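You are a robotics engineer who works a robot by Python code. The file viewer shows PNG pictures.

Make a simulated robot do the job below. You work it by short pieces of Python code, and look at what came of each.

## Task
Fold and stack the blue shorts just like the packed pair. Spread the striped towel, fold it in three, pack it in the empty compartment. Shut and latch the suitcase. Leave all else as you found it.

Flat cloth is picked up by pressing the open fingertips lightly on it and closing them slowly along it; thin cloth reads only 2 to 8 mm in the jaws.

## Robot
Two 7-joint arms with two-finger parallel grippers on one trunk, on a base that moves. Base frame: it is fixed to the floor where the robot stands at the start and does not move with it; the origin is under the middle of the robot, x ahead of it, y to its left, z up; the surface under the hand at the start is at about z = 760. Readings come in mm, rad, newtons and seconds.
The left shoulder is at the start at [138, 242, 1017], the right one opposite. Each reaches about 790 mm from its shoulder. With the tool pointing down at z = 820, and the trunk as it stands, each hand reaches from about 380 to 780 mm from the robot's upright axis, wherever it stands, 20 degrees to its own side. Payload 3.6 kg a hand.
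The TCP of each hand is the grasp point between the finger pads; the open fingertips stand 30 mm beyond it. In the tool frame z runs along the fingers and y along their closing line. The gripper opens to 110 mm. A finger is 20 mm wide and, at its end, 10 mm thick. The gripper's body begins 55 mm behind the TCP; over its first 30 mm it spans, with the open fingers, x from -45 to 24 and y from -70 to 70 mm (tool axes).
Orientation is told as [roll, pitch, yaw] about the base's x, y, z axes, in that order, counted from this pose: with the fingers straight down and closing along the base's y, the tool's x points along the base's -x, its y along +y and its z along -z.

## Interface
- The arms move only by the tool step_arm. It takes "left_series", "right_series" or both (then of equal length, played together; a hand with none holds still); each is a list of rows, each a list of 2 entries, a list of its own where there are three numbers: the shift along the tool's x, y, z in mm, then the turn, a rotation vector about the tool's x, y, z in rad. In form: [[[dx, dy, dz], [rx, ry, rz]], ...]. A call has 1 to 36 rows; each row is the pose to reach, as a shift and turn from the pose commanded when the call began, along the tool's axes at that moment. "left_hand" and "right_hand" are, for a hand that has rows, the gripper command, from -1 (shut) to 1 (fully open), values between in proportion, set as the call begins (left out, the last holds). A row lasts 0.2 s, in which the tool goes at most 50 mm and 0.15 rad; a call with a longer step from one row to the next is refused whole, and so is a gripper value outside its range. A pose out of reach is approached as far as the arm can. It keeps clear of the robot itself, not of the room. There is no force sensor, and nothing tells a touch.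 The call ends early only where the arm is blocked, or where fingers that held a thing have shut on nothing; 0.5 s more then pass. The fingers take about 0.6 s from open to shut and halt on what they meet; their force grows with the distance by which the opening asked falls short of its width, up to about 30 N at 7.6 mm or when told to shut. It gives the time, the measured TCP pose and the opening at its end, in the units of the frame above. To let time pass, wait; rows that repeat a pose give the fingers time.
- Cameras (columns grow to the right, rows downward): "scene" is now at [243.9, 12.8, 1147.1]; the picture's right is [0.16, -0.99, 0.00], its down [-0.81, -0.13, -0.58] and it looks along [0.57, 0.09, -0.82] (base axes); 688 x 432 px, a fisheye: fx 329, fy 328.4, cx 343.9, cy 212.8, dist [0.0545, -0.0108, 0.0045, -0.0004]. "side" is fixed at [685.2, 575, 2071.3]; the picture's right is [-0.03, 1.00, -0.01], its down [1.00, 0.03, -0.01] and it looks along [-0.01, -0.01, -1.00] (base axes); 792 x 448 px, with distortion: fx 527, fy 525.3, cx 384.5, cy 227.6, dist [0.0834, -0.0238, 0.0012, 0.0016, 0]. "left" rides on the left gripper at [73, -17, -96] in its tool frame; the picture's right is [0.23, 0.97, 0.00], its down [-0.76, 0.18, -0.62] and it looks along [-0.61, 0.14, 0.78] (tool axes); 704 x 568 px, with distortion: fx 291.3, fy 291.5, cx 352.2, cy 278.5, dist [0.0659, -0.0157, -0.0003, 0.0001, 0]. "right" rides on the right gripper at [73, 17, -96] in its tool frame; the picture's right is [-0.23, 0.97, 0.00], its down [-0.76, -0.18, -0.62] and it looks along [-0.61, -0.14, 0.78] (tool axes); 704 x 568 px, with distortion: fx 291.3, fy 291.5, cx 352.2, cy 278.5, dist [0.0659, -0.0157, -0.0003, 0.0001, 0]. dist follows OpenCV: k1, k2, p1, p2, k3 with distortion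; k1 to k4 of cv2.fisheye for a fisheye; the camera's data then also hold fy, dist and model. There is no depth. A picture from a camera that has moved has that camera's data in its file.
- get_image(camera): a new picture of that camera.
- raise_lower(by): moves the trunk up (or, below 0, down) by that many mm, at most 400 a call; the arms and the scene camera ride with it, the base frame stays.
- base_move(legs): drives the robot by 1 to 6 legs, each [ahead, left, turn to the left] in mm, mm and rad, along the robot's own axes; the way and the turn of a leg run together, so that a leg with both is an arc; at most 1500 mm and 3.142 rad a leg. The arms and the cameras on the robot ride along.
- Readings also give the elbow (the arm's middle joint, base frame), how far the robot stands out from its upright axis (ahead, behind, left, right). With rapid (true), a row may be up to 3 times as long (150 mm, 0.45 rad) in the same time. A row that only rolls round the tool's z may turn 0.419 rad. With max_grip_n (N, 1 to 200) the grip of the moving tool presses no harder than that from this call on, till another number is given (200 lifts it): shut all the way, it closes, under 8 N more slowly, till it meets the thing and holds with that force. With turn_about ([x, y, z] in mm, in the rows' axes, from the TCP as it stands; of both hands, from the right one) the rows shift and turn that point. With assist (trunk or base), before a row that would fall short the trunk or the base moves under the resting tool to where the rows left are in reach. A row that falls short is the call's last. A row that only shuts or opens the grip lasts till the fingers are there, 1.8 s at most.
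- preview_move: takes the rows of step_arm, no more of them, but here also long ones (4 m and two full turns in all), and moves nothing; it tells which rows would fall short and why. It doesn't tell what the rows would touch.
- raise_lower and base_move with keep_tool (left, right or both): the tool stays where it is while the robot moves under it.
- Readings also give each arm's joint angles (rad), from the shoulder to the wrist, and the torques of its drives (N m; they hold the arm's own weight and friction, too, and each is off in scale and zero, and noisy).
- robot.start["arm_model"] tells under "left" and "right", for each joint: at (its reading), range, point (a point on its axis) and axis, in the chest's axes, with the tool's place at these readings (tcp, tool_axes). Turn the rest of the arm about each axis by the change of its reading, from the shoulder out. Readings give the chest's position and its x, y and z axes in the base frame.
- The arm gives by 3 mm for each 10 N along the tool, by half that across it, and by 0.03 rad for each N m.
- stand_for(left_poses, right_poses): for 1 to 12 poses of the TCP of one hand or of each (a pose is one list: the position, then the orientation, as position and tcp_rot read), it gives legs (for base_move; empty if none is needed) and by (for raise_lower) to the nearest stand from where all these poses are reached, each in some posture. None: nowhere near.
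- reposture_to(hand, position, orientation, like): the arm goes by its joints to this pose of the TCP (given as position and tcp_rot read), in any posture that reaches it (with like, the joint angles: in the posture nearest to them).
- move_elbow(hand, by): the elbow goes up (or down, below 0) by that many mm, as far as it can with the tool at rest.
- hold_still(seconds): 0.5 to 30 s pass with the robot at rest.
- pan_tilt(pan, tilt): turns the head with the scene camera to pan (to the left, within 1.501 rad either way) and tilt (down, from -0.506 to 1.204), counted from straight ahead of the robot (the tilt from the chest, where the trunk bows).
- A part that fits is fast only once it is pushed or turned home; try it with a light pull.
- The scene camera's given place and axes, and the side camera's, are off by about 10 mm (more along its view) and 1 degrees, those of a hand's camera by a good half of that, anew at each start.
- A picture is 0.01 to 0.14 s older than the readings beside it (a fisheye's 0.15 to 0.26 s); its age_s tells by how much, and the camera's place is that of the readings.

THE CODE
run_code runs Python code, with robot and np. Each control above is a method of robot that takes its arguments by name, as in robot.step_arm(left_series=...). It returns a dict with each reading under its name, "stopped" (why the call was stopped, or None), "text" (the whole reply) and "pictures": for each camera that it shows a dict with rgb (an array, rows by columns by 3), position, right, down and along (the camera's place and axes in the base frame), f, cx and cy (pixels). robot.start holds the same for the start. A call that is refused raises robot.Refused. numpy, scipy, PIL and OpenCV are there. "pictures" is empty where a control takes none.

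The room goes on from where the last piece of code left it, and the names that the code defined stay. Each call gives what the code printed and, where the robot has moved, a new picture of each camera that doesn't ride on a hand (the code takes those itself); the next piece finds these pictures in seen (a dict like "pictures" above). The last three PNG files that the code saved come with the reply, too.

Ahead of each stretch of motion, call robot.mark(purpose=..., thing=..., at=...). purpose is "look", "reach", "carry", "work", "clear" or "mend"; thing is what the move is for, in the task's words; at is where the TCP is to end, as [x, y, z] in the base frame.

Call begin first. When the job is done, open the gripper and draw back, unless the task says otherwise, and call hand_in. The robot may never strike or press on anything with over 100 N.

Request:
begin()

```text
The code runs in /workdir/runs/start0.
clock: 0.0
left_position: [490.8, 291.9, 891.4]
left_tcp_rot: [0.0, 0.005, 0.005]
left_grip_width: 110.0
left_joint angles: [1.906, 1.096, -1.347, 2.047, 2.461, -2.211, 1.751]
left_joint torques: [10.99, 0.38, 6.59, -0.78, 0.05, -0.01, 0.05]
left_elbow: [306.1, 506.2, 1023.0]
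right_position: [433.2, -101.7, 973.1]
right_tcp_rot: [0.007, -0.003, -0.005]
right_grip_width: 110.0
right_joint angles: [2.384, 0.579, -1.585, 2.072, -1.735, 1.936, -2.269]
right_joint torques: [13.18, -0.3, 6.91, -4.03, 0.08, -0.02, 0.03]
right_elbow: [384.1, -388.1, 1143.2]
trunk travel left (down, up): [-136.0, 627.0]
robot x, y, heading: [-3.5, 1.0, -0.002]
stands out: [550.0, 270.0, 580.0, 440.0]
chest position: [119.5, 0.1, 1022.8]
chest axes: [[0.9437, 0.0, -0.3309], [0.0, 1.0, -0.0001], [0.3309, 0.0001, 0.9437]]
head pan, tilt: [0.157, 0.956]
at 0 s; pictures: scene, side
```

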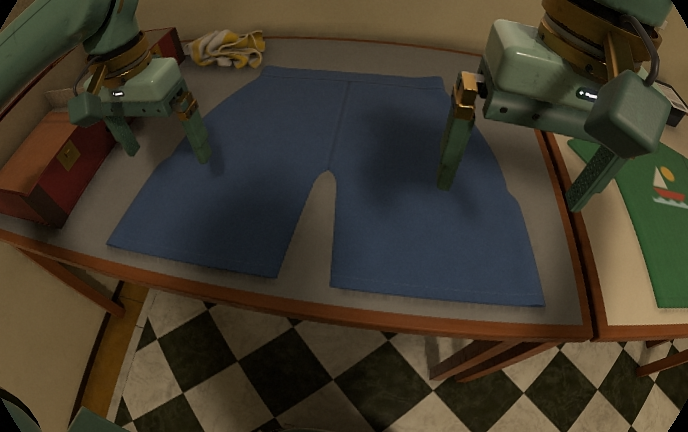

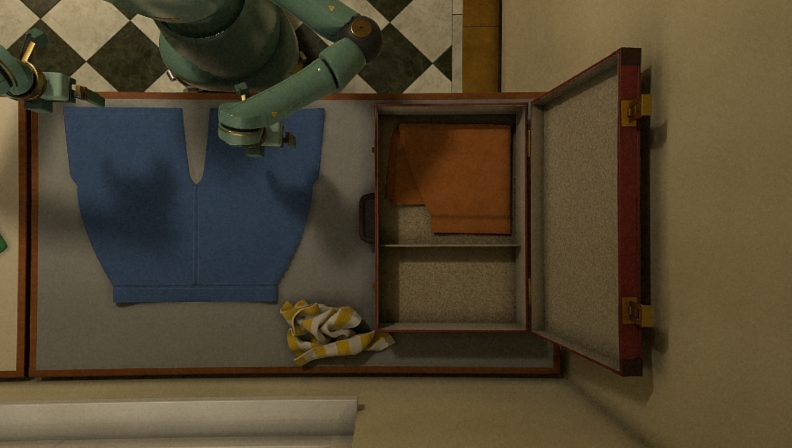

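```python
import cv2, numpy as np
from PIL import Image
print(robot.start.keys())
for k,v in robot.start['pictures'].items():
    print(k, {a:(b if a!='rgb' else b.shape) for a,b in v.items()})
print(robot.start['arm_model'])
def save(name, rgb, box=None, s=1):
    im = rgb
    if box is not None:
        x0,y0,x1,y1 = box
        im = rgb[y0:y1, x0:x1]
    if s!=1:
        im = cv2.resize(im, None, fx=s, fy=s, interpolation=cv2.INTER_CUBIC)
    Image.fromarray(im).save(name)
side = robot.start['pictures']['side']
save('a.png', side['rgb'], (340,30,680,390), 3.5)
r = robot.get_image(camera='left'); print(r.keys())
save('l.png', r['pictures']['left']['rgb'], None, 1.5)
r = robot.get_image(camera='right')
save('r.png', r['pictures']['right']['rgb'], None, 1.5)
```

```text
dict_keys(['stopped', 'text', 'clock', 'left_position', 'left_tcp_rot', 'left_grip_width', 'left_joint angles', 'left_joint torques', 'left_elbow', 'right_position', 'right_tcp_rot', 'right_grip_width', 'right_joint angles', 'right_joint torques', 'right_elbow', 'trunk travel left (down, up)', 'robot x, y, heading', 'stands out', 'chest position', 'chest axes', 'head pan, tilt', 'pictures', 'arm_model'])
scene {'position': array([ 243.9,   12.8, 1147.1]), 'right': array([ 0.1571, -0.9876,  0.    ]), 'down': array([-0.8075, -0.1284, -0.5758]), 'along': array([ 0.5686,  0.0904, -0.8176]), 'f': 329.0, 'cx': 343.9, 'cy': 212.8, 'fy': 328.4, 'dist': array([ 0.0545, -0.0108,  0.0045, -0.0004]), 'model': 'fisheye', 'age_s': 0.22, 'rgb': (432, 688, 3)}
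right {'position': array([ 360.3,  -84.7, 1069.1]), 'right': array([0.2332, 0.9724, 0.0065]), 'down': array([ 0.7579, -0.1859,  0.6254]), 'along': array([ 0.6093, -0.141 , -0.7803]), 'f': 291.3, 'cx': 352.2, 'cy': 278.5, 'fy': 291.5, 'dist': array([ 0.0659, -0.0157, -0.0003,  0.0001,  0.    ]), 'model': 'radial', 'age_s': 0.114, 'rgb': (568, 704, 3)}
left {'position': array([417.8, 273.3, 988.2]), 'right': array([-2.317e-01,  9.728e-01, -7.000e-04]), 'down': array([0.7631, 0.1822, 0.6201]), 'along': array([ 0.6034,  0.1431, -0.7845]), 'f': 291.3, 'cx': 352.2, 'cy': 278.5, 'fy': 291.5, 'dist': array([ 0.0659, -0.0157, -0.0003,  0.0001,  0.    ]), 'model': 'radial', 'age_s': 0.122, 'rgb': (568, 704, 3)}
side {'position': array([ 685.2,  575. , 2071.3]), 'right': array([-0.0331,  0.9994, -0.0101]), 'down': array([ 0.9994,  0.033 , -0.0077]), 'along': array([-0.0073, -0.0104, -0.9999]), 'f': 527.0, 'cx': 384.5, 'cy': 227.6, 'fy': 525.3, 'dist': array([ 0.0834, -0.0238,  0.0012,  0.0016,  0.    ]), 'model': 'radial', 'age_s': 0.115, 'rgb': (448, 792, 3)}
{'left': {'at': [1.90573, 1.09607, -1.34722, 2.0471, 2.46022, -2.21116, 1.75126], 'range': [[-1.15192, 2.96706], [-0.40143, 2.56563], [-2.56563, 2.56563], [0.03491, 2.51327], [-2.86234, 2.86234], [-2.86234, 2.86234], [-3.00197, 3.00197]], 'point': [[19.2, 173.6, 0.1], [19.2, 241.6, 0.1], [59.6, 324.9, 14.2], [175.6, 506.1, 61.5], [239.6, 449.1, 106.2], [330.7, 291.7, 178.9], [348.7, 291.7, 126.9]], 'axis': [[0.0, -1.0, -0.0001], [-0.3293, -0.0001, 0.9442], [-0.4315, -0.8894, -0.1506], [0.5074, -0.1013, -0.8557], [-0.465, 0.8039, -0.3708], [-0.9695, 0.1506, 0.1933], [-0.3274, 0.0004, 0.9449]], 'slides': [False, False, False, False, False, False, False], 'tcp': [392.9, 291.6, -0.7], 'tool_axes': [[-0.9449, -0.006, -0.3274], [-0.0055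, 1.0, -0.0023], [0.3274, -0.0004, -0.9449]]}, 'right': {'at': [2.38429, 0.57875, -1.58511, 2.07118, -1.73398, 1.93592, -2.26928], 'range': [[-1.15192, 2.96706], [-0.40143, 2.56563], [-2.56563, 2.56563], [0.03491, 2.51327], [-2.86234, 2.86234], [-2.86234, 2.86234], [-3.00197, 3.00197]], 'point': [[19.2, -173.8, 0.1], [19.2, -241.8, 0.1], [73.0, -293.0, 57.0], [209.8, -388.0, 201.3], [235.6, -298.5, 226.8], [247.9, -103.2, 236.2], [266.3, -102.8, 184.4]], 'axis': [[0.0, -1.0, -0.0001], [0.7272, 0.0001, -0.6864], [0.5747, -0.547, 0.6087], [-0.7218, 0.0119, 0.692], [0.0627, 0.9969, 0.0483], [-0.456, 0.5638, -0.6886], [0.3348, 0.007, -0.9423]], 'slides': [False, False, False, False, False, False, False], 'tcp': [311.5, -101.9, 57.2], 'tool_axes': [[-0.9423, 0.0052, -0.3347], [0.0025, 1.0, 0.0084], [0.3348, 0.007, -0.9423]]}}
dict_keys(['stopped', 'text', 'taken', 'pictures'])
at 0 s; pictures: a.png, l.png, r.png
```

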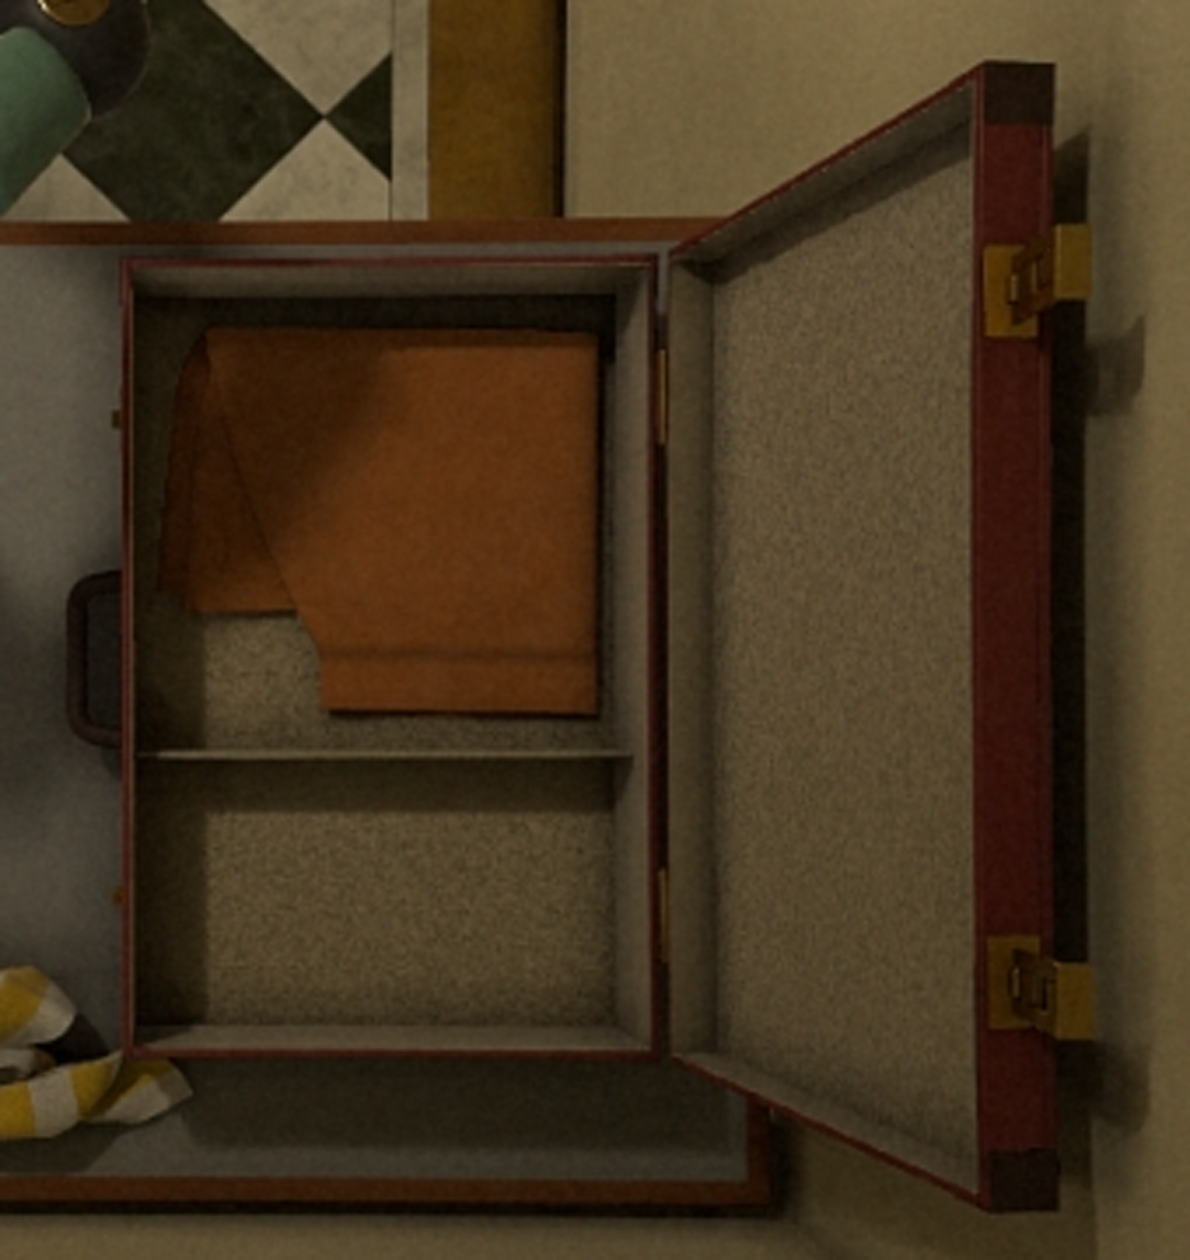

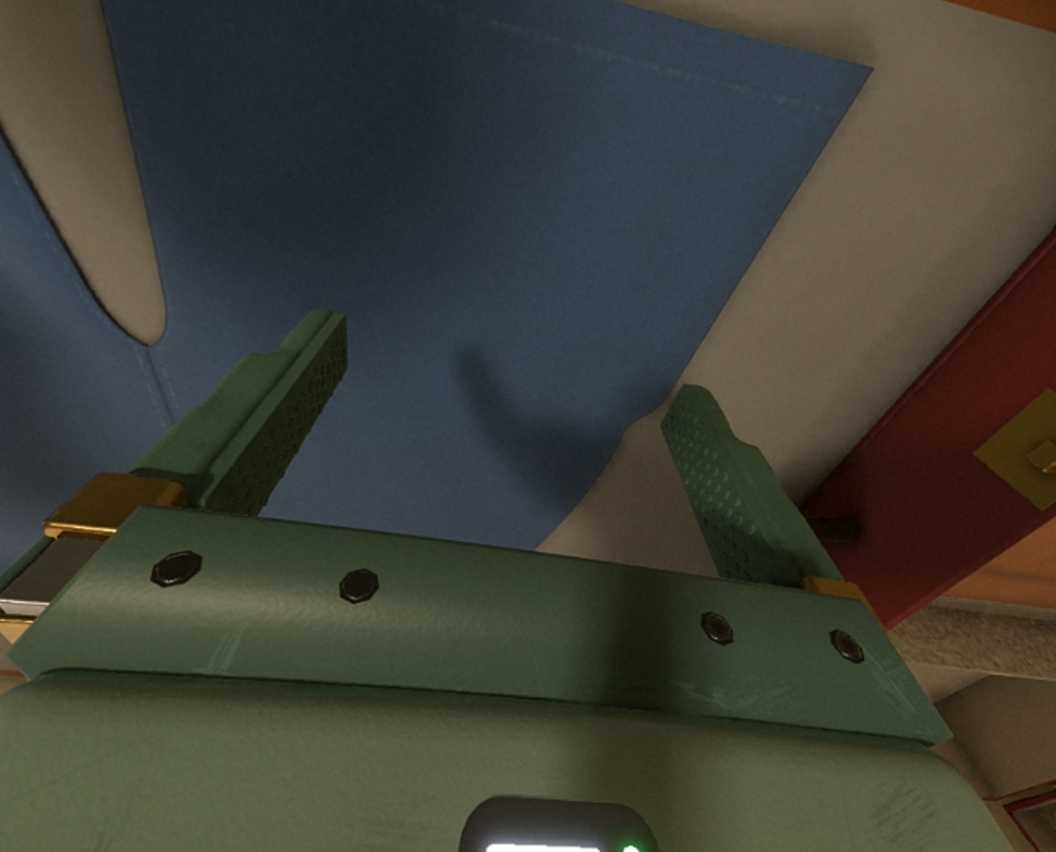

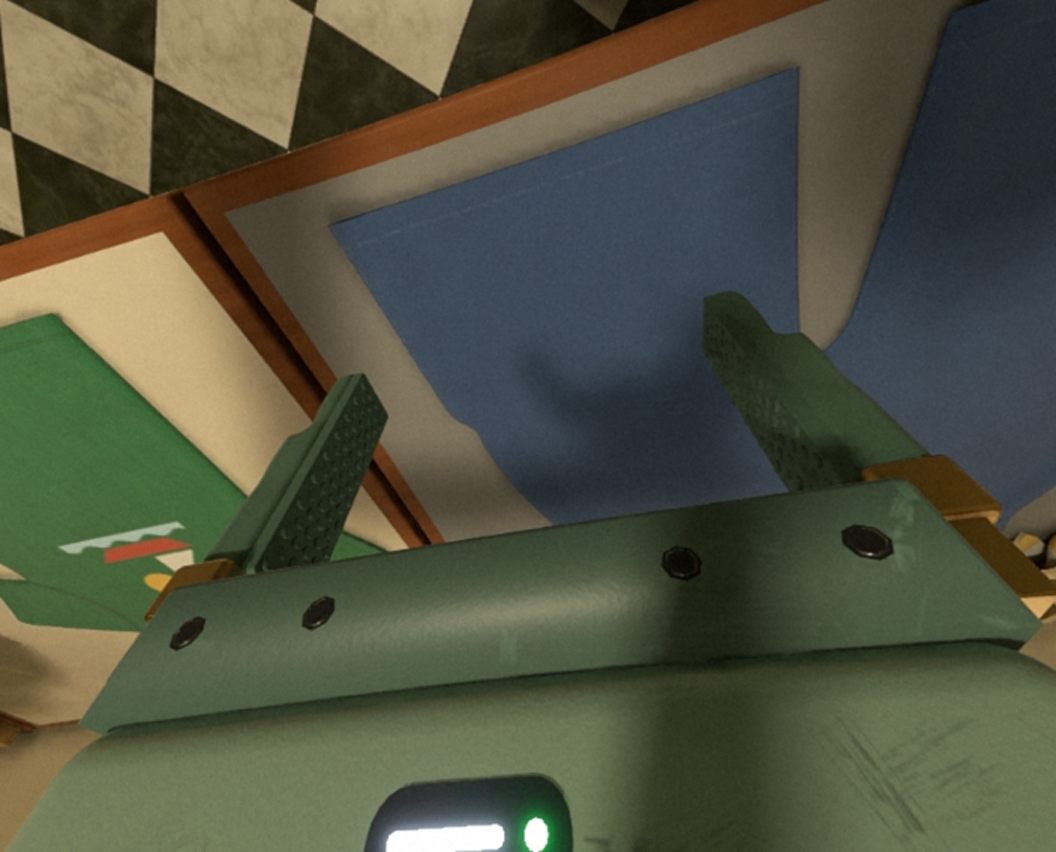

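```python
from scipy.spatial.transform import Rotation as Rot
def camR(c): return np.stack([c['right'],c['down'],c['along']],0)
def Kof(c): return np.array([[c['f'],0,c['cx']],[0,c['fy'],c['cy']],[0,0,1.]])
def proj(c,P):
    P=np.asarray(P,float).reshape(-1,3)
    Q=(P-c['position'])@camR(c).T
    d=c['dist']
    if c['model']=='fisheye':
        r=np.hypot(Q[:,0],Q[:,1]); th=np.arctan2(r,Q[:,2])
        td=th*(1+d[0]*th**2+d[1]*th**4+d[2]*th**6+d[3]*th**8)
        s=td/np.maximum(r,1e-9); x=Q[:,0]*s; y=Q[:,1]*s
    else:
        z=np.maximum(Q[:,2],1e-3); a=Q[:,0]/z; b=Q[:,1]/z; r2=a*a+b*b
        bad=r2>3.2
        k=1+d[0]*r2+d[1]*r2**2+d[4]*r2**3
        x=a*k+2*d[2]*a*b+d[3]*(r2+2*a*a); y=b*k+d[2]*(r2+2*b*b)+2*d[3]*a*b
        x[bad]=-100;y[bad]=-100
    return np.stack([c['f']*x+c['cx'],c['fy']*y+c['cy']],1)
def ray(c,uv):
    uv=np.asarray(uv,float).reshape(-1,1,2)
    if c['model']=='fisheye':
        d=c['dist']
        x=(uv[:,0,0]-c['cx'])/c['f']; y=(uv[:,0,1]-c['cy'])/c['fy']
        td=np.hypot(x,y); th=td.copy()
        for i in range(20):
            th=td/(1+d[0]*th**2+d[1]*th**4+d[2]*th**6+d[3]*th**8)
        v=np.stack([np.sin(th)*x/np.maximum(td,1e-9),np.sin(th)*y/np.maximum(td,1e-9),np.cos(th)],1)
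    else:
        n=cv2.undistortPointsIter(uv,Kof(c),np.array(c['dist']),None,None,(3,50,1e-9)).reshape(-1,2)
        v=np.c_[n,np.ones(len(n))]
    v=v@camR(c); return v/np.linalg.norm(v,axis=1,keepdims=True)
def onz(c,uv,z):
    v=ray(c,uv); t=(z-c['position'][2])/v[:,2]
    return c['position']+v*t[:,None]
def tri(obs):
    A=np.zeros((3,3));b=np.zeros(3);L=[]
    for c,uv in obs:
        v=ray(c,uv)[0];M=np.eye(3)-np.outer(v,v);A+=M;b+=M@c['position'];L.append((M,c['position']))
    P=np.linalg.solve(A,b)
    return P,[round(float(np.linalg.norm(M@(P-p))),1) for M,p in L]
def ortho(c,z,xr,yr,s=1.0,name=None,grid=50,gain=1.0,pts=None):
    # image: up = +x, left = +y
    xs=np.arange(xr[1],xr[0],-1/s); ys=np.arange(yr[1],yr[0],-1/s)
    X,Y=np.meshgrid(xs,ys,indexing='ij')
    uv=proj(c,np.stack([X.ravel(),Y.ravel(),np.full(X.size,z)],1)).astype(np.float32)
    im=cv2.remap(c['rgb'],uv[:,0].reshape(X.shape),uv[:,1].reshape(X.shape),cv2.INTER_CUBIC)
    im=np.clip(im.astype(float)*gain,0,255).astype(np.uint8)
    if grid:
        ov=im.copy()
        for x in range(int(np.ceil(xr[0]/grid))*grid,int(xr[1]),grid):
            r=int((xr[1]-x)*s); cv2.line(ov,(0,r),(im.shape[1],r),(255,255,255),1)
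        for y in range(int(np.ceil(yr[0]/grid))*grid,int(yr[1]),grid):
            q=int((yr[1]-y)*s); cv2.line(ov,(q,0),(q,im.shape[0]),(255,255,255),1)
        im=cv2.addWeighted(im,0.8,ov,0.2,0)
        for x in range(int(np.ceil(xr[0]/grid))*grid,int(xr[1]),grid):
            r=int((xr[1]-x)*s); cv2.putText(im,str(x),(2,r-2),0,0.4,(0,255,255),1)
        for y in range(int(np.ceil(yr[0]/grid))*grid,int(yr[1]),grid):
            q=int((yr[1]-y)*s); cv2.putText(im,str(y),(q+1,12),0,0.36,(0,255,255),1)
    if pts is not None:
        for p in pts: cv2.circle(im,(int((yr[1]-p[1])*s),int((xr[1]-p[0])*s)),3,(255,0,255),-1)
    if name: Image.fromarray(im).save(name)
    return im
S0=robot.start['pictures']
ortho(S0['side'],760,(280,1120),(-400,1100),1.1,'a.png',gain=1.6)
ortho(S0['scene'],760,(280,1120),(-400,1100),1.1,'b.png',gain=1.6)
save('c.png',np.clip(S0['scene']['rgb']*1.5,0,255).astype(np.uint8),None,2.2)
```

```text
at 0 s; pictures: a.png, b.png, c.png
```

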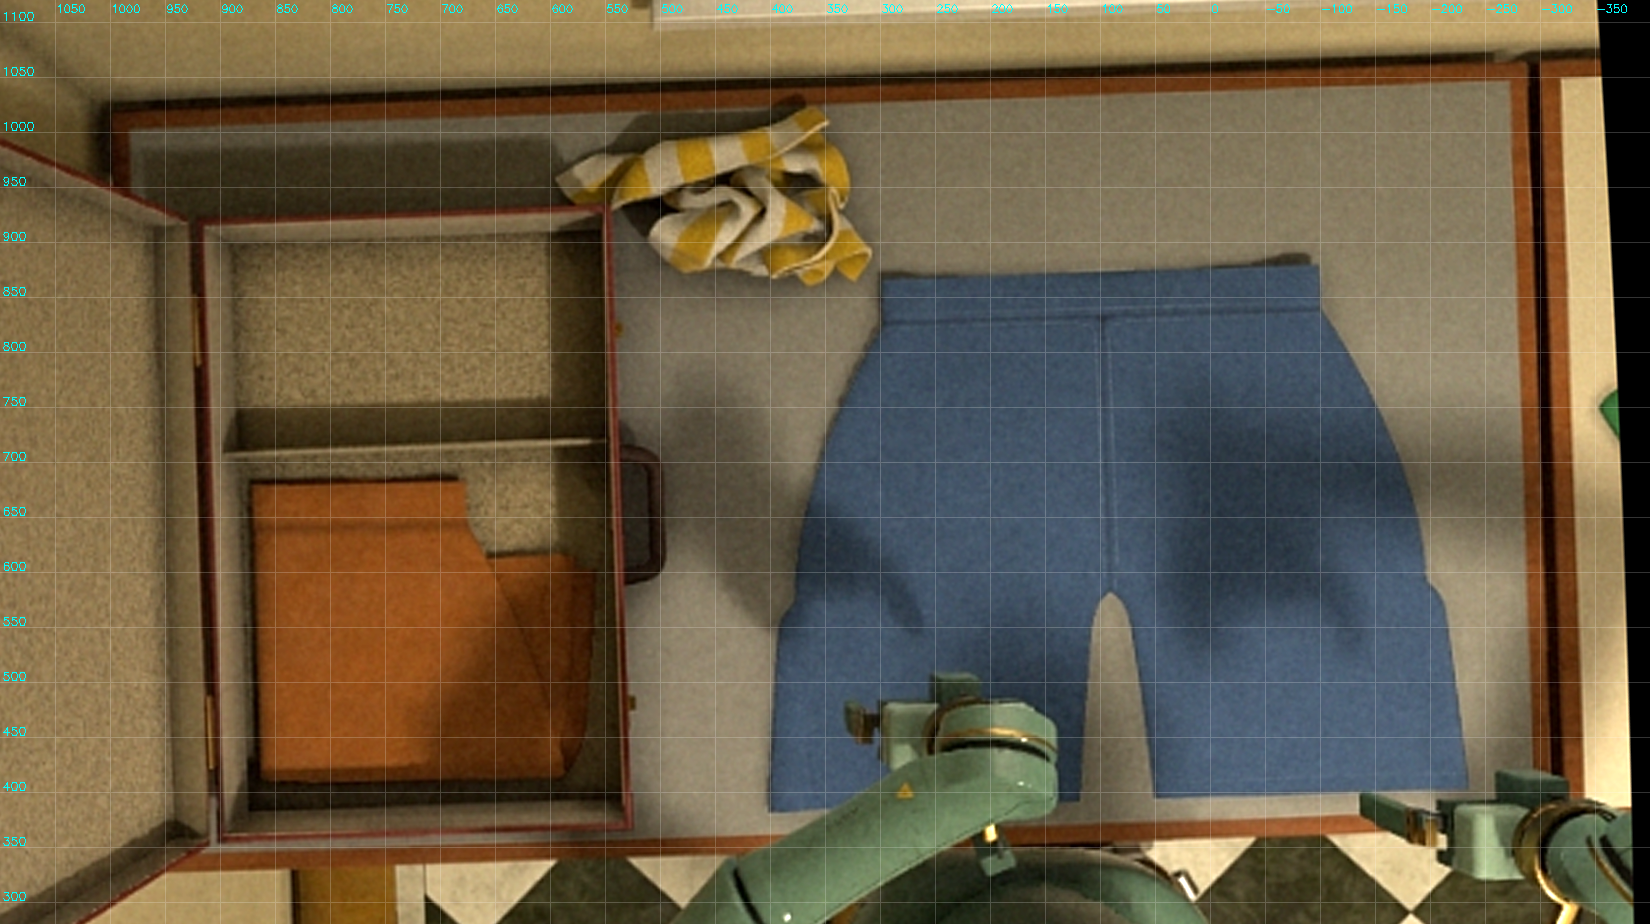

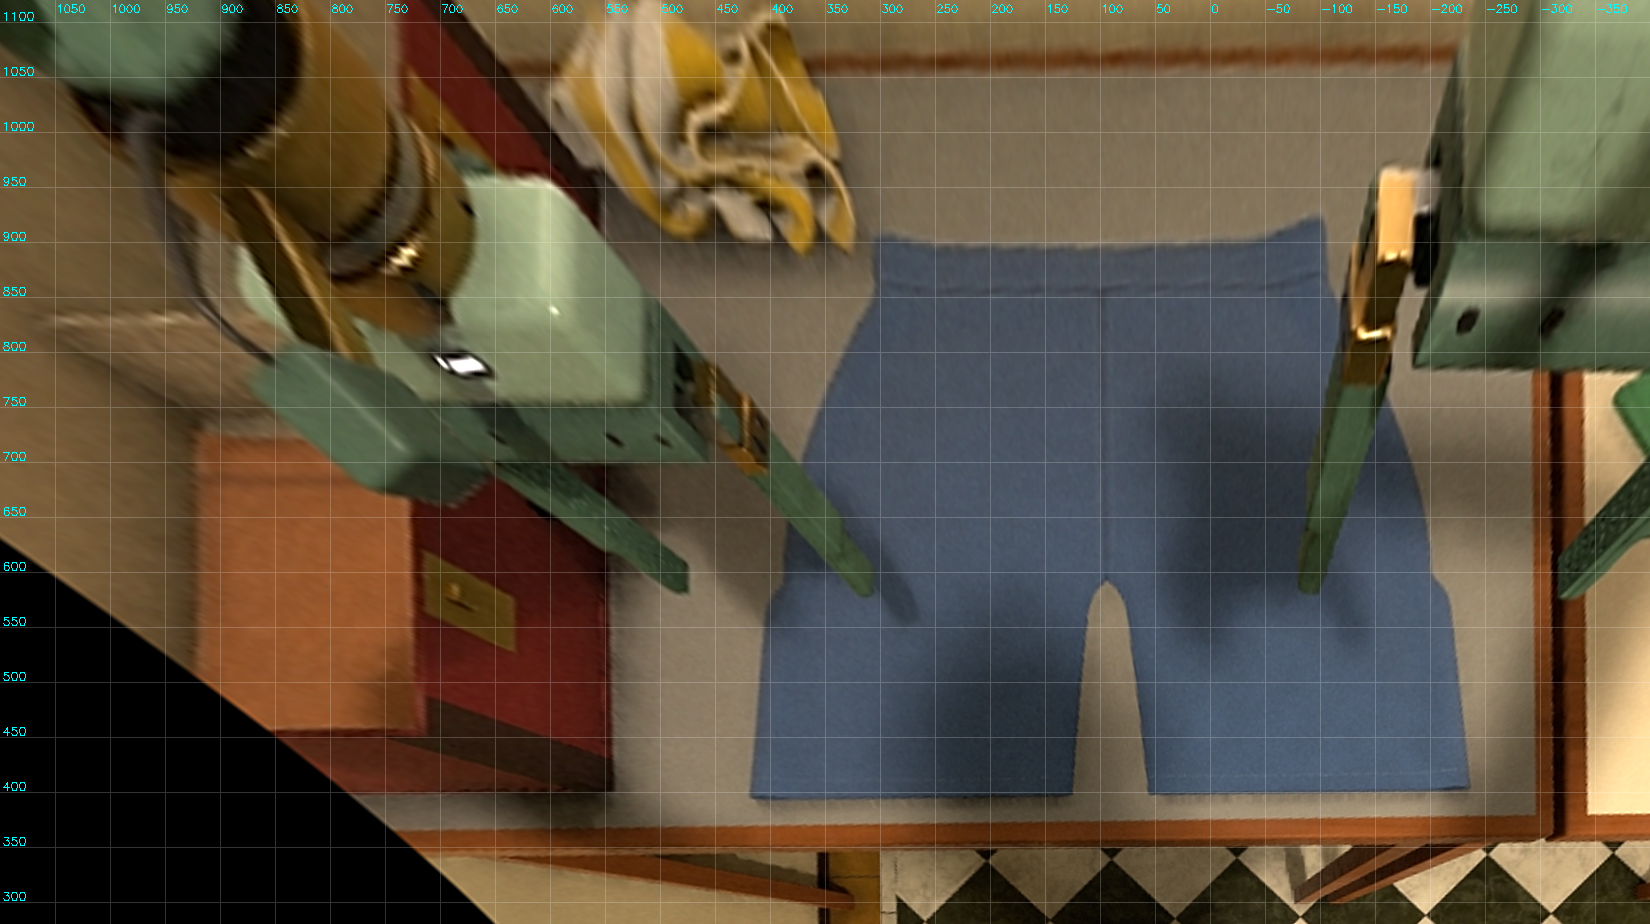

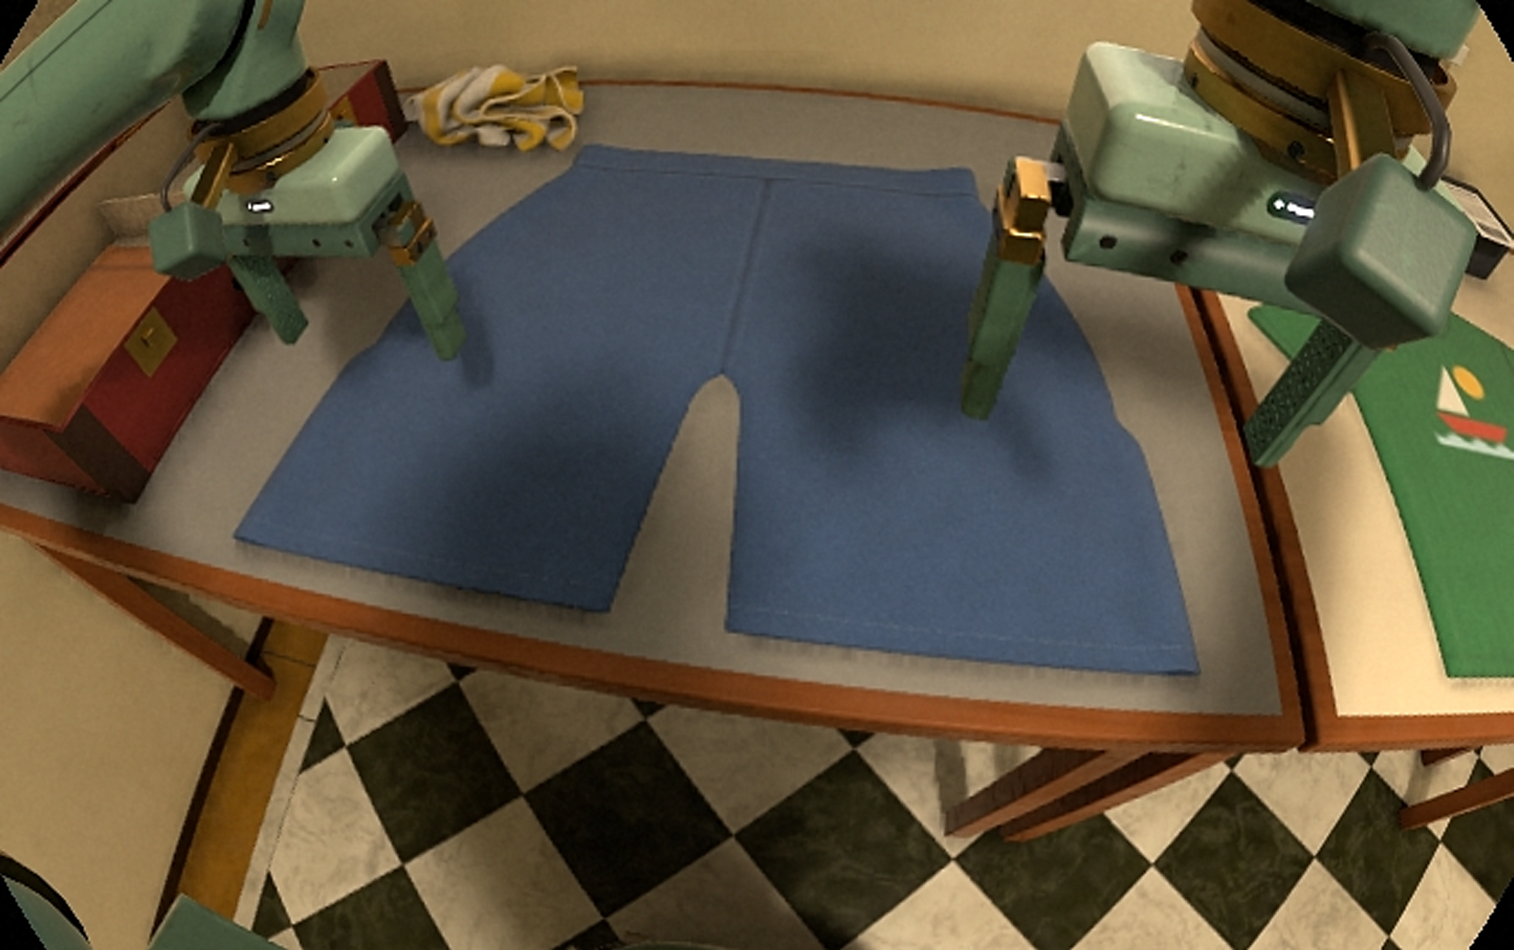

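```python
def avg(cam,n=8):
    acc=None
    for i in range(n):
        c=robot.get_image(camera=cam)['pictures'][cam]
        acc=c['rgb'].astype(float) if acc is None else acc+c['rgb']
    c=dict(c); c['rgb']=(acc/n).round().astype(np.uint8); c['f32']=acc/n
    return c
A={k:avg(k) for k in ['side','scene','left','right']}
def gam(im,g=0.6,k=1.0): return (np.clip(im/255.*k,0,1)**g*255).astype(np.uint8)
save('a.png',gam(A['side']['f32'],0.7,2.0),(372,98,532,252),8)
save('b.png',gam(A['scene']['f32'],0.7,1.5),(0,60,140,240),7)
save('c.png',gam(A['side']['f32'],0.7,1.6),(268,290,404,376),9)
for L,R in [([[865,285,790,0,0,0],[865,-95,790,0,0,0]],[[415,395,790,0,0,0],[415,-205,790,0,0,0]]),
            ([[415,395,790,0,0,0],[415,-205,790,0,0,0]],[[865,285,790,0,0,0],[865,-95,790,0,0,0]]),
            ([[865,285,790,0,0,0]],None),([[900,400,800,0,0,0]],None)]:
    try:
        kw=dict(left_poses=L)
        if R: kw['right_poses']=R
        r=robot.stand_for(**kw); print(r['text'])
    except Exception as e: print(e)
```

```text
legs: None
by: None
legs: None
by: None
legs: [[150.0, 75.0, 0.0], [0.0, 0.0, -0.524]]
by: 0.0
legs: [[225.0, 225.0, 0.0], [0.0, 0.0, -0.524]]
by: 100.0
at 0 s; pictures: scene, side, a.png, b.png, c.png
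```

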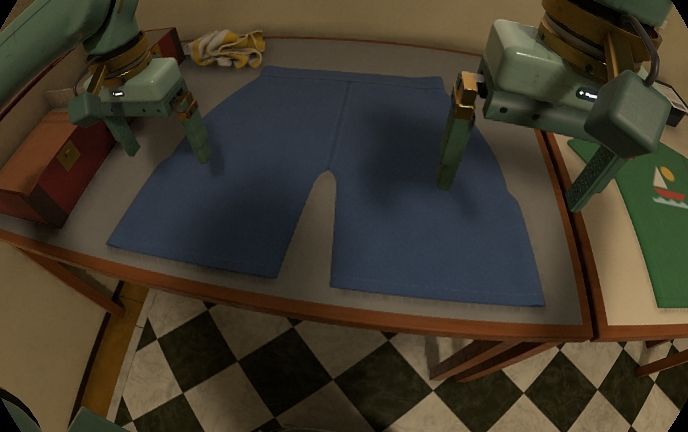

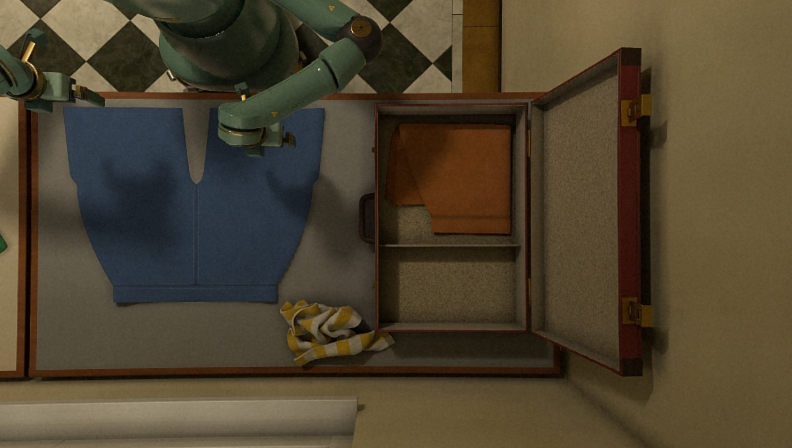

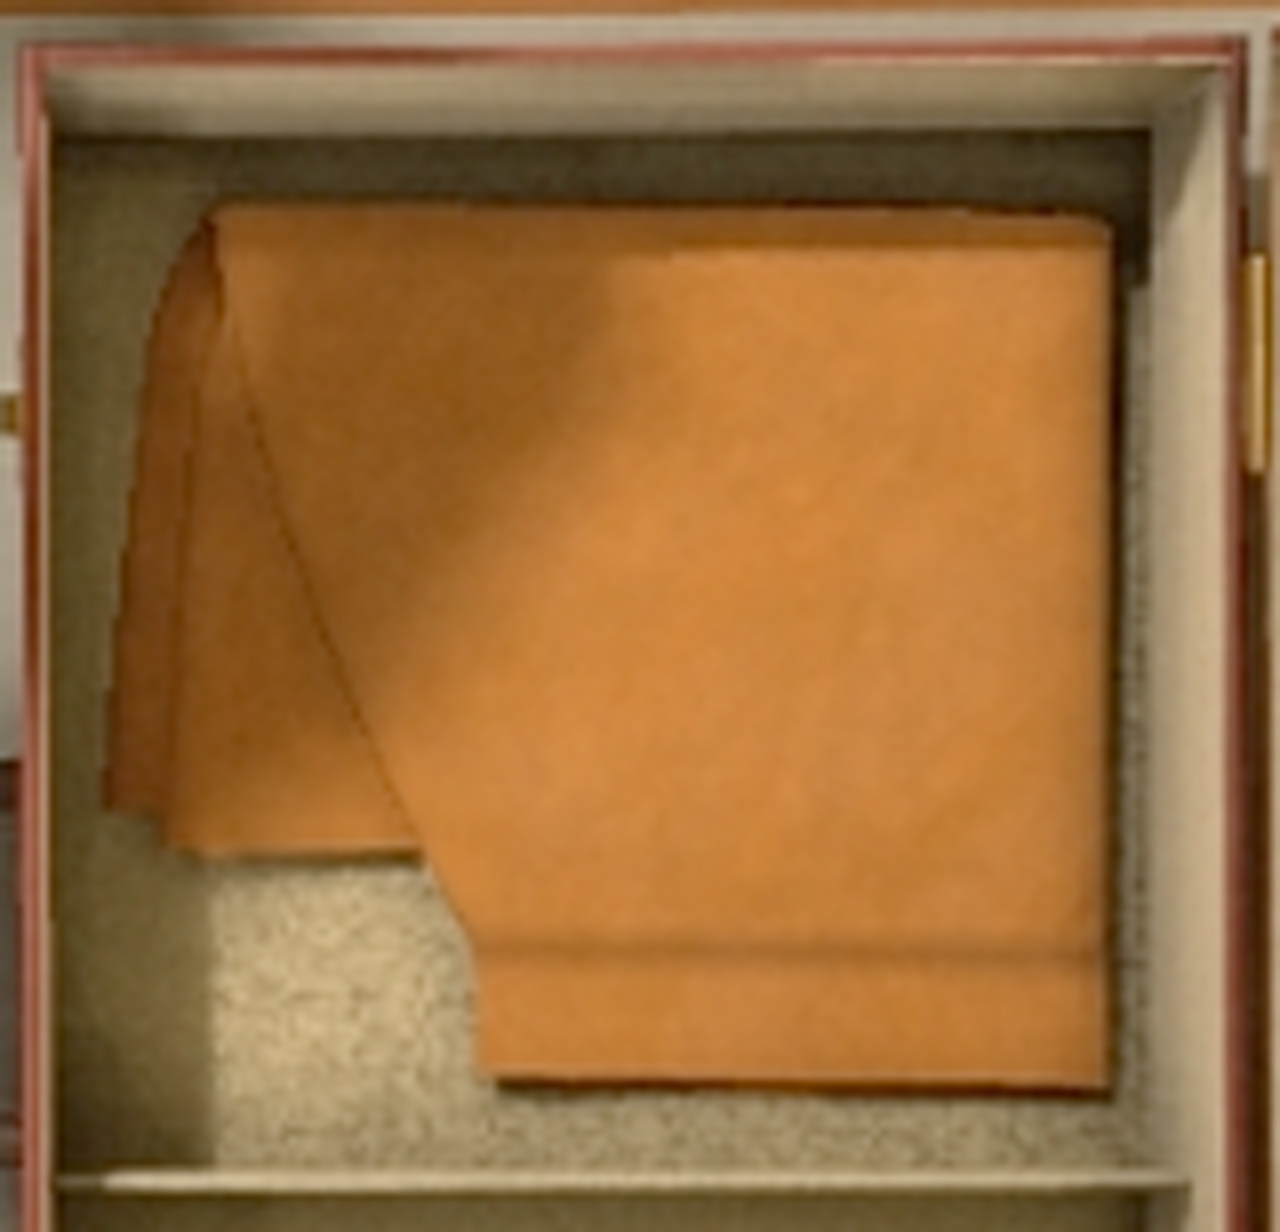

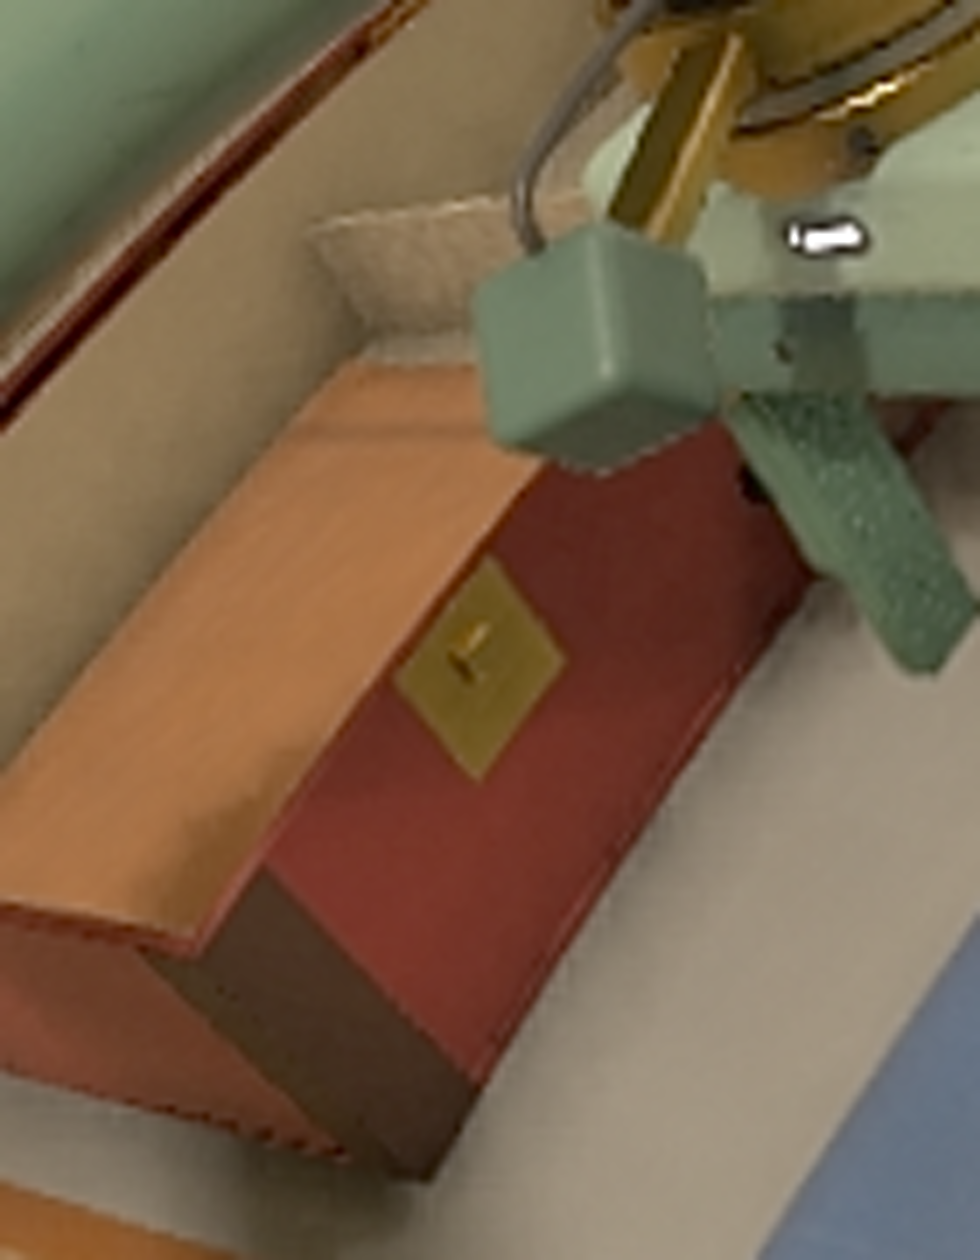

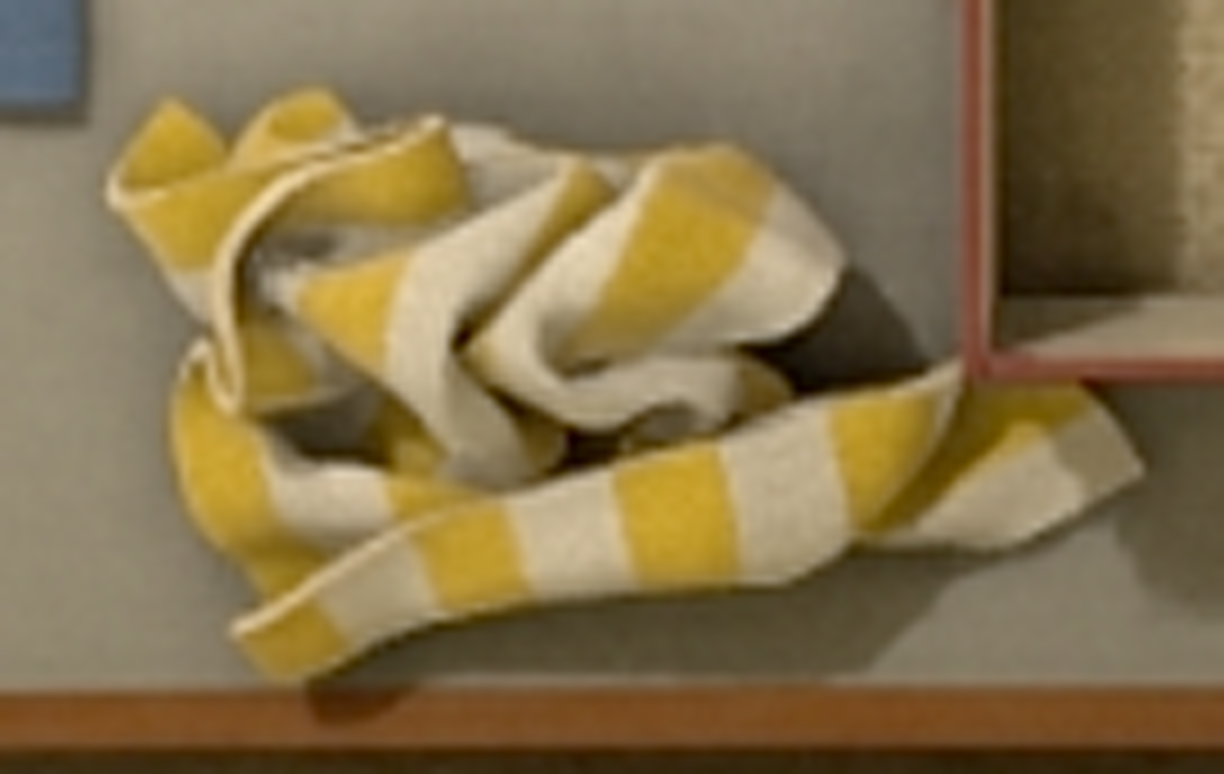

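```python
R0=np.diag([-1.,1,-1])
def Rof(rpy): return Rot.from_euler('xyz',rpy).as_matrix()@R0
def rpyof(R): return Rot.from_matrix(R@R0.T).as_euler('xyz')
ST=dict(robot.start)
AM=robot.start['arm_model']
def fk(h,q,full=False):
    m=AM[h]; R=np.eye(3); t=np.zeros(3); pts=[];axs=[]
    for i in range(7):
        a=np.array(m['axis'][i]); a=a/np.linalg.norm(a); p=np.array(m['point'][i])
        pts.append(R@p+t); axs.append(R@a)
        Ri=Rot.from_rotvec(a*(q[i]-m['at'][i])).as_matrix()
        t=R@(p-Ri@p)+t; R=R@Ri
    P=R@np.array(m['tcp'])+t; Rt=R@np.array(m['tool_axes']).T
    return (P,Rt,np.array(pts),np.array(axs)) if full else (P,Rt)
Cp=np.array(ST['chest position']);Cr=np.array(ST['chest axes']).T
for h in ['left','right']:
    P,R,pts,axs=fk(h,ST[h+'_joint angles'],True)
    print(h,Cp+Cr@P,rpyof(Cr@R),ST[h+'_position'],ST[h+'_tcp_rot'])
    print((Cp+pts@Cr.T).round(0)); print((axs@Cr.T).round(2))
def rel(P0,Rm0,P,R):
    return [list(map(float,Rm0.T@(np.array(P,float)-P0))), list(map(float,Rot.from_matrix(Rm0.T@R).as_rotvec()))]
Pl=np.array(ST['left_position']);Rl=Rof(ST['left_tcp_rot'])
for tgt,rpy in [([865,285,790],[0,0,0]),([865,285,790],[0,-0.6,0]),([800,285,790],[0,-0.4,0])]:
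    r=robot.preview_move(left_series=[rel(Pl,Rl,tgt,Rof(rpy))]); print(r)
save('a.png',gam(A['side']['f32'],0.7,1.6),(0,0,420,170),3.5)
```

```text
left [490.00535032 291.56919588 892.26158166] [-0.00115555  0.00390103  0.00568351] [490.8, 291.9, 891.4] [0.0, 0.005, 0.005]
[[ 138.  174. 1017.]
 [ 138.  242. 1017.]
 [ 180.  325. 1016.]
 [ 306.  506. 1023.]
 [ 381.  449. 1044.]
 [ 491.  292. 1082.]
 [ 491.  292. 1027.]]
[[-0.   -1.    0.  ]
 [ 0.   -0.    1.  ]
 [-0.46 -0.89  0.  ]
 [ 0.2  -0.1  -0.98]
 [-0.56  0.8  -0.2 ]
 [-0.85  0.15  0.5 ]
 [ 0.    0.    1.  ]]
right [ 432.37916036 -101.89101708  973.56838097] [ 0.006665   -0.00481053 -0.00495923] [433.2, -101.7, 973.1] [0.007, -0.003, -0.005]
[[ 138. -174. 1017.]
 [ 138. -242. 1017.]
 [ 207. -293. 1052.]
 [ 384. -388. 1143.]
 [ 417. -298. 1159.]
 [ 431. -103. 1164.]
 [ 432. -103. 1109.]]
[[-0.   -1.    0.  ]
 [ 0.46  0.   -0.89]
 [ 0.74 -0.55  0.38]
 [-0.45  0.01  0.89]
 [ 0.07  1.    0.02]
 [-0.66  0.56 -0.5 ]
 [ 0.    0.01 -1.  ]]
{'stopped': None, 'text': 'left hand would fall short: row 1 (row 1: the arm is stretched; short by 130.0 mm and 0.0 rad; no clear posture reaches the last pose from here; it does with the base 200.0 mm ahead and 0.0 to the left; with assist the robot looks for a place from which the rows are in reach)', 'left hand would fall short': 'row 1 (row 1: the arm is stretched; short by 130.0 mm and 0.0 rad; no clear posture reaches the last pose from here; it does with the base 200.0 mm ahead and 0.0 to the left; with assist the robot looks for a place from which the rows are in reach)', 'pictures': {}}
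{'stopped': None, 'text': 'left hand would fall short: row 1 (row 1: the arm is stretched; short by 29.0 mm and 0.052 rad; the last pose is in reach with the trunk moved by -50.0 mm; with assist the robot looks for a place from which the rows are in reach)', 'left hand would fall short': 'row 1 (row 1: the arm is stretched; short by 29.0 mm and 0.052 rad; the last pose is in reach with the trunk moved by -50.0 mm; with assist the robot looks for a place from which the rows are in reach)', 'pictures': {}}
{'stopped': None, 'text': 'every row is in reach', 'every row is in reach': '', 'pictures': {}}
at 0 s; pictures: scene, side, a.png
```

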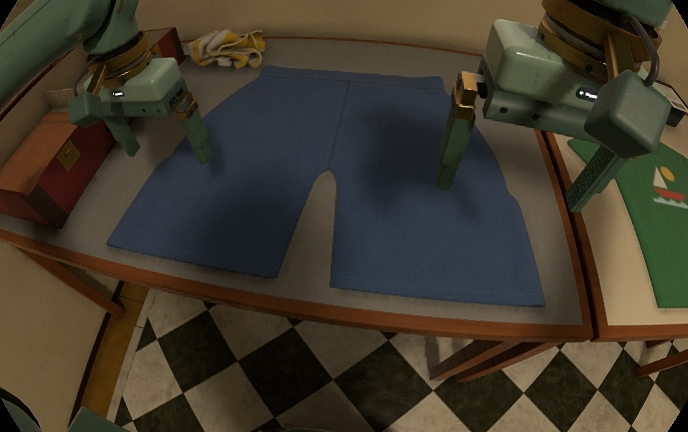

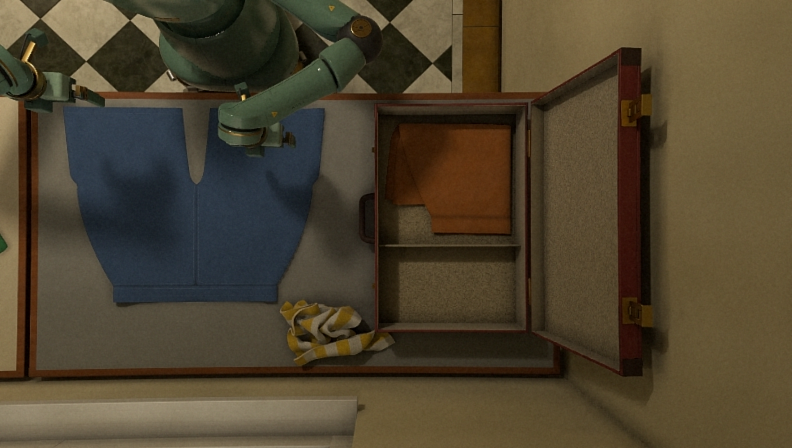

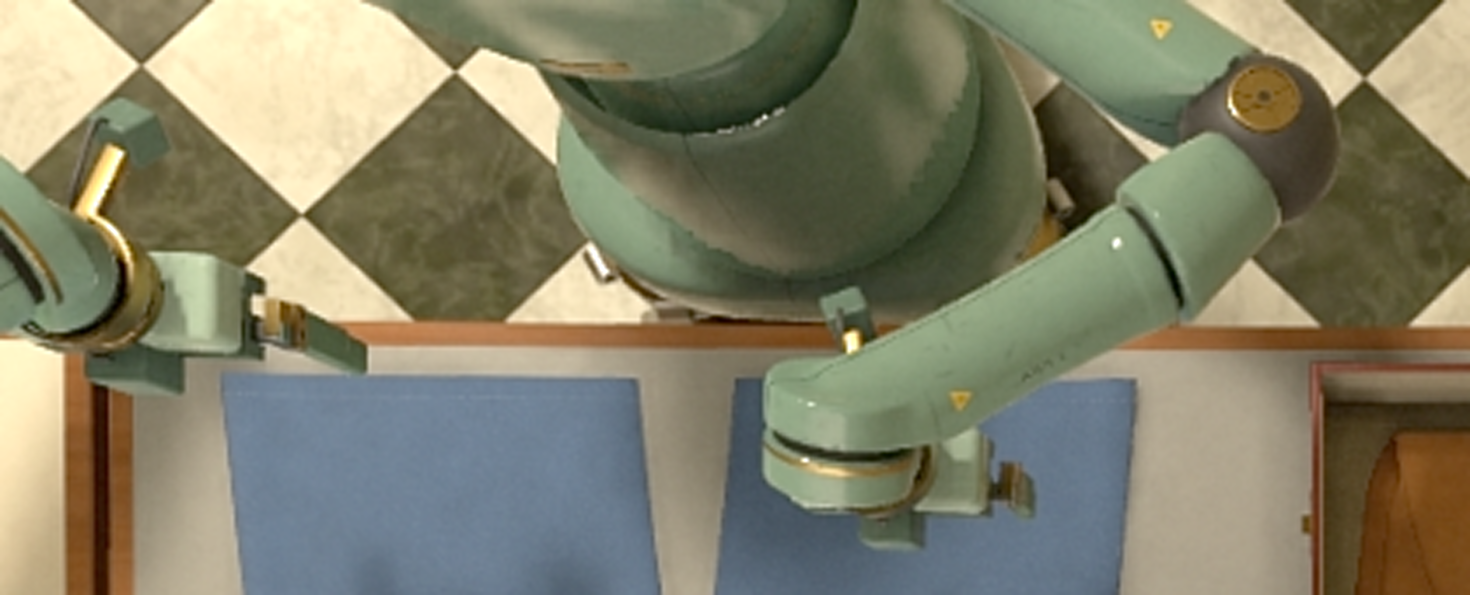

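```python
def crops(c,pts,name,r=14,s=10,cols=5,k=1.6):
    im=gam(c['f32'] if 'f32' in c else c['rgb'].astype(float),0.7,k); tiles=[]
    imp=cv2.copyMakeBorder(im,r+2,r+2,r+2,r+2,cv2.BORDER_CONSTANT)
    for lab,(u,v) in pts.items():
        ui,vi=int(round(u)),int(round(v))
        t=imp[vi+2:vi+2*r+3,ui+2:ui+2*r+3]
        t=cv2.resize(t,None,fx=s,fy=s,interpolation=cv2.INTER_CUBIC)
        cx=int((u-ui+r+.5)*s);cy=int((v-vi+r+.5)*s)
        cv2.circle(t,(cx,cy),3,(255,0,255),-1)
        cv2.putText(t,f'{lab} {u:.1f},{v:.1f}',(3,14),0,0.5,(0,255,255),1)
        tiles.append(cv2.copyMakeBorder(t,1,1,1,1,cv2.BORDER_CONSTANT))
    while len(tiles)%cols: tiles.append(np.zeros_like(tiles[0]))
    Image.fromarray(np.vstack([np.hstack(tiles[i:i+cols]) for i in range(0,len(tiles),cols)])).save(name)
obs={'side':{'hRo':(63,106.5),'hRi':(181.7,108),'hLi':(209.8,108),'hLo':(324.3,108),'cr':(195.7,184),'wc':(196,285),'wL':(277,302),'wR':(113,302),'tin':(38,112),'tfar':(36.5,370),'scb':(376,108),'sct':(375,104)},
'scene':{'hRo':(544,305.5),'hRi':(330,286.5),'hLi':(277,277.5),'hLo':(106,244),'cr':(327.5,169.5),'wc':(349,81),'wL':(265,65.5),'wR':(441,76.5),'tin':(582,325),'scb':(61,227.5),'sct':(27.5,195)},
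'left':{'hLo':(582,45.5),'cr':(99,230)},
'right':{'hRo':(220,149.5),'hRi':(532,44.5),'tin':(150,141),'hLi':(633,7)}}
crops(A['side'],obs['side'],'a.png');crops(A['scene'],obs['scene'],'b.png')
crops(A['left'],obs['left'],'c1.png',cols=4);crops(A['right'],obs['right'],'c2.png',cols=4)
Image.fromarray(np.vstack([np.array(Image.open('c1.png')),np.array(Image.open('c2.png'))])).save('c.png')
import os; os.remove('c1.png'); os.remove('c2.png')
```

```text
at 0 s; pictures: a.png, b.png, c.png
```

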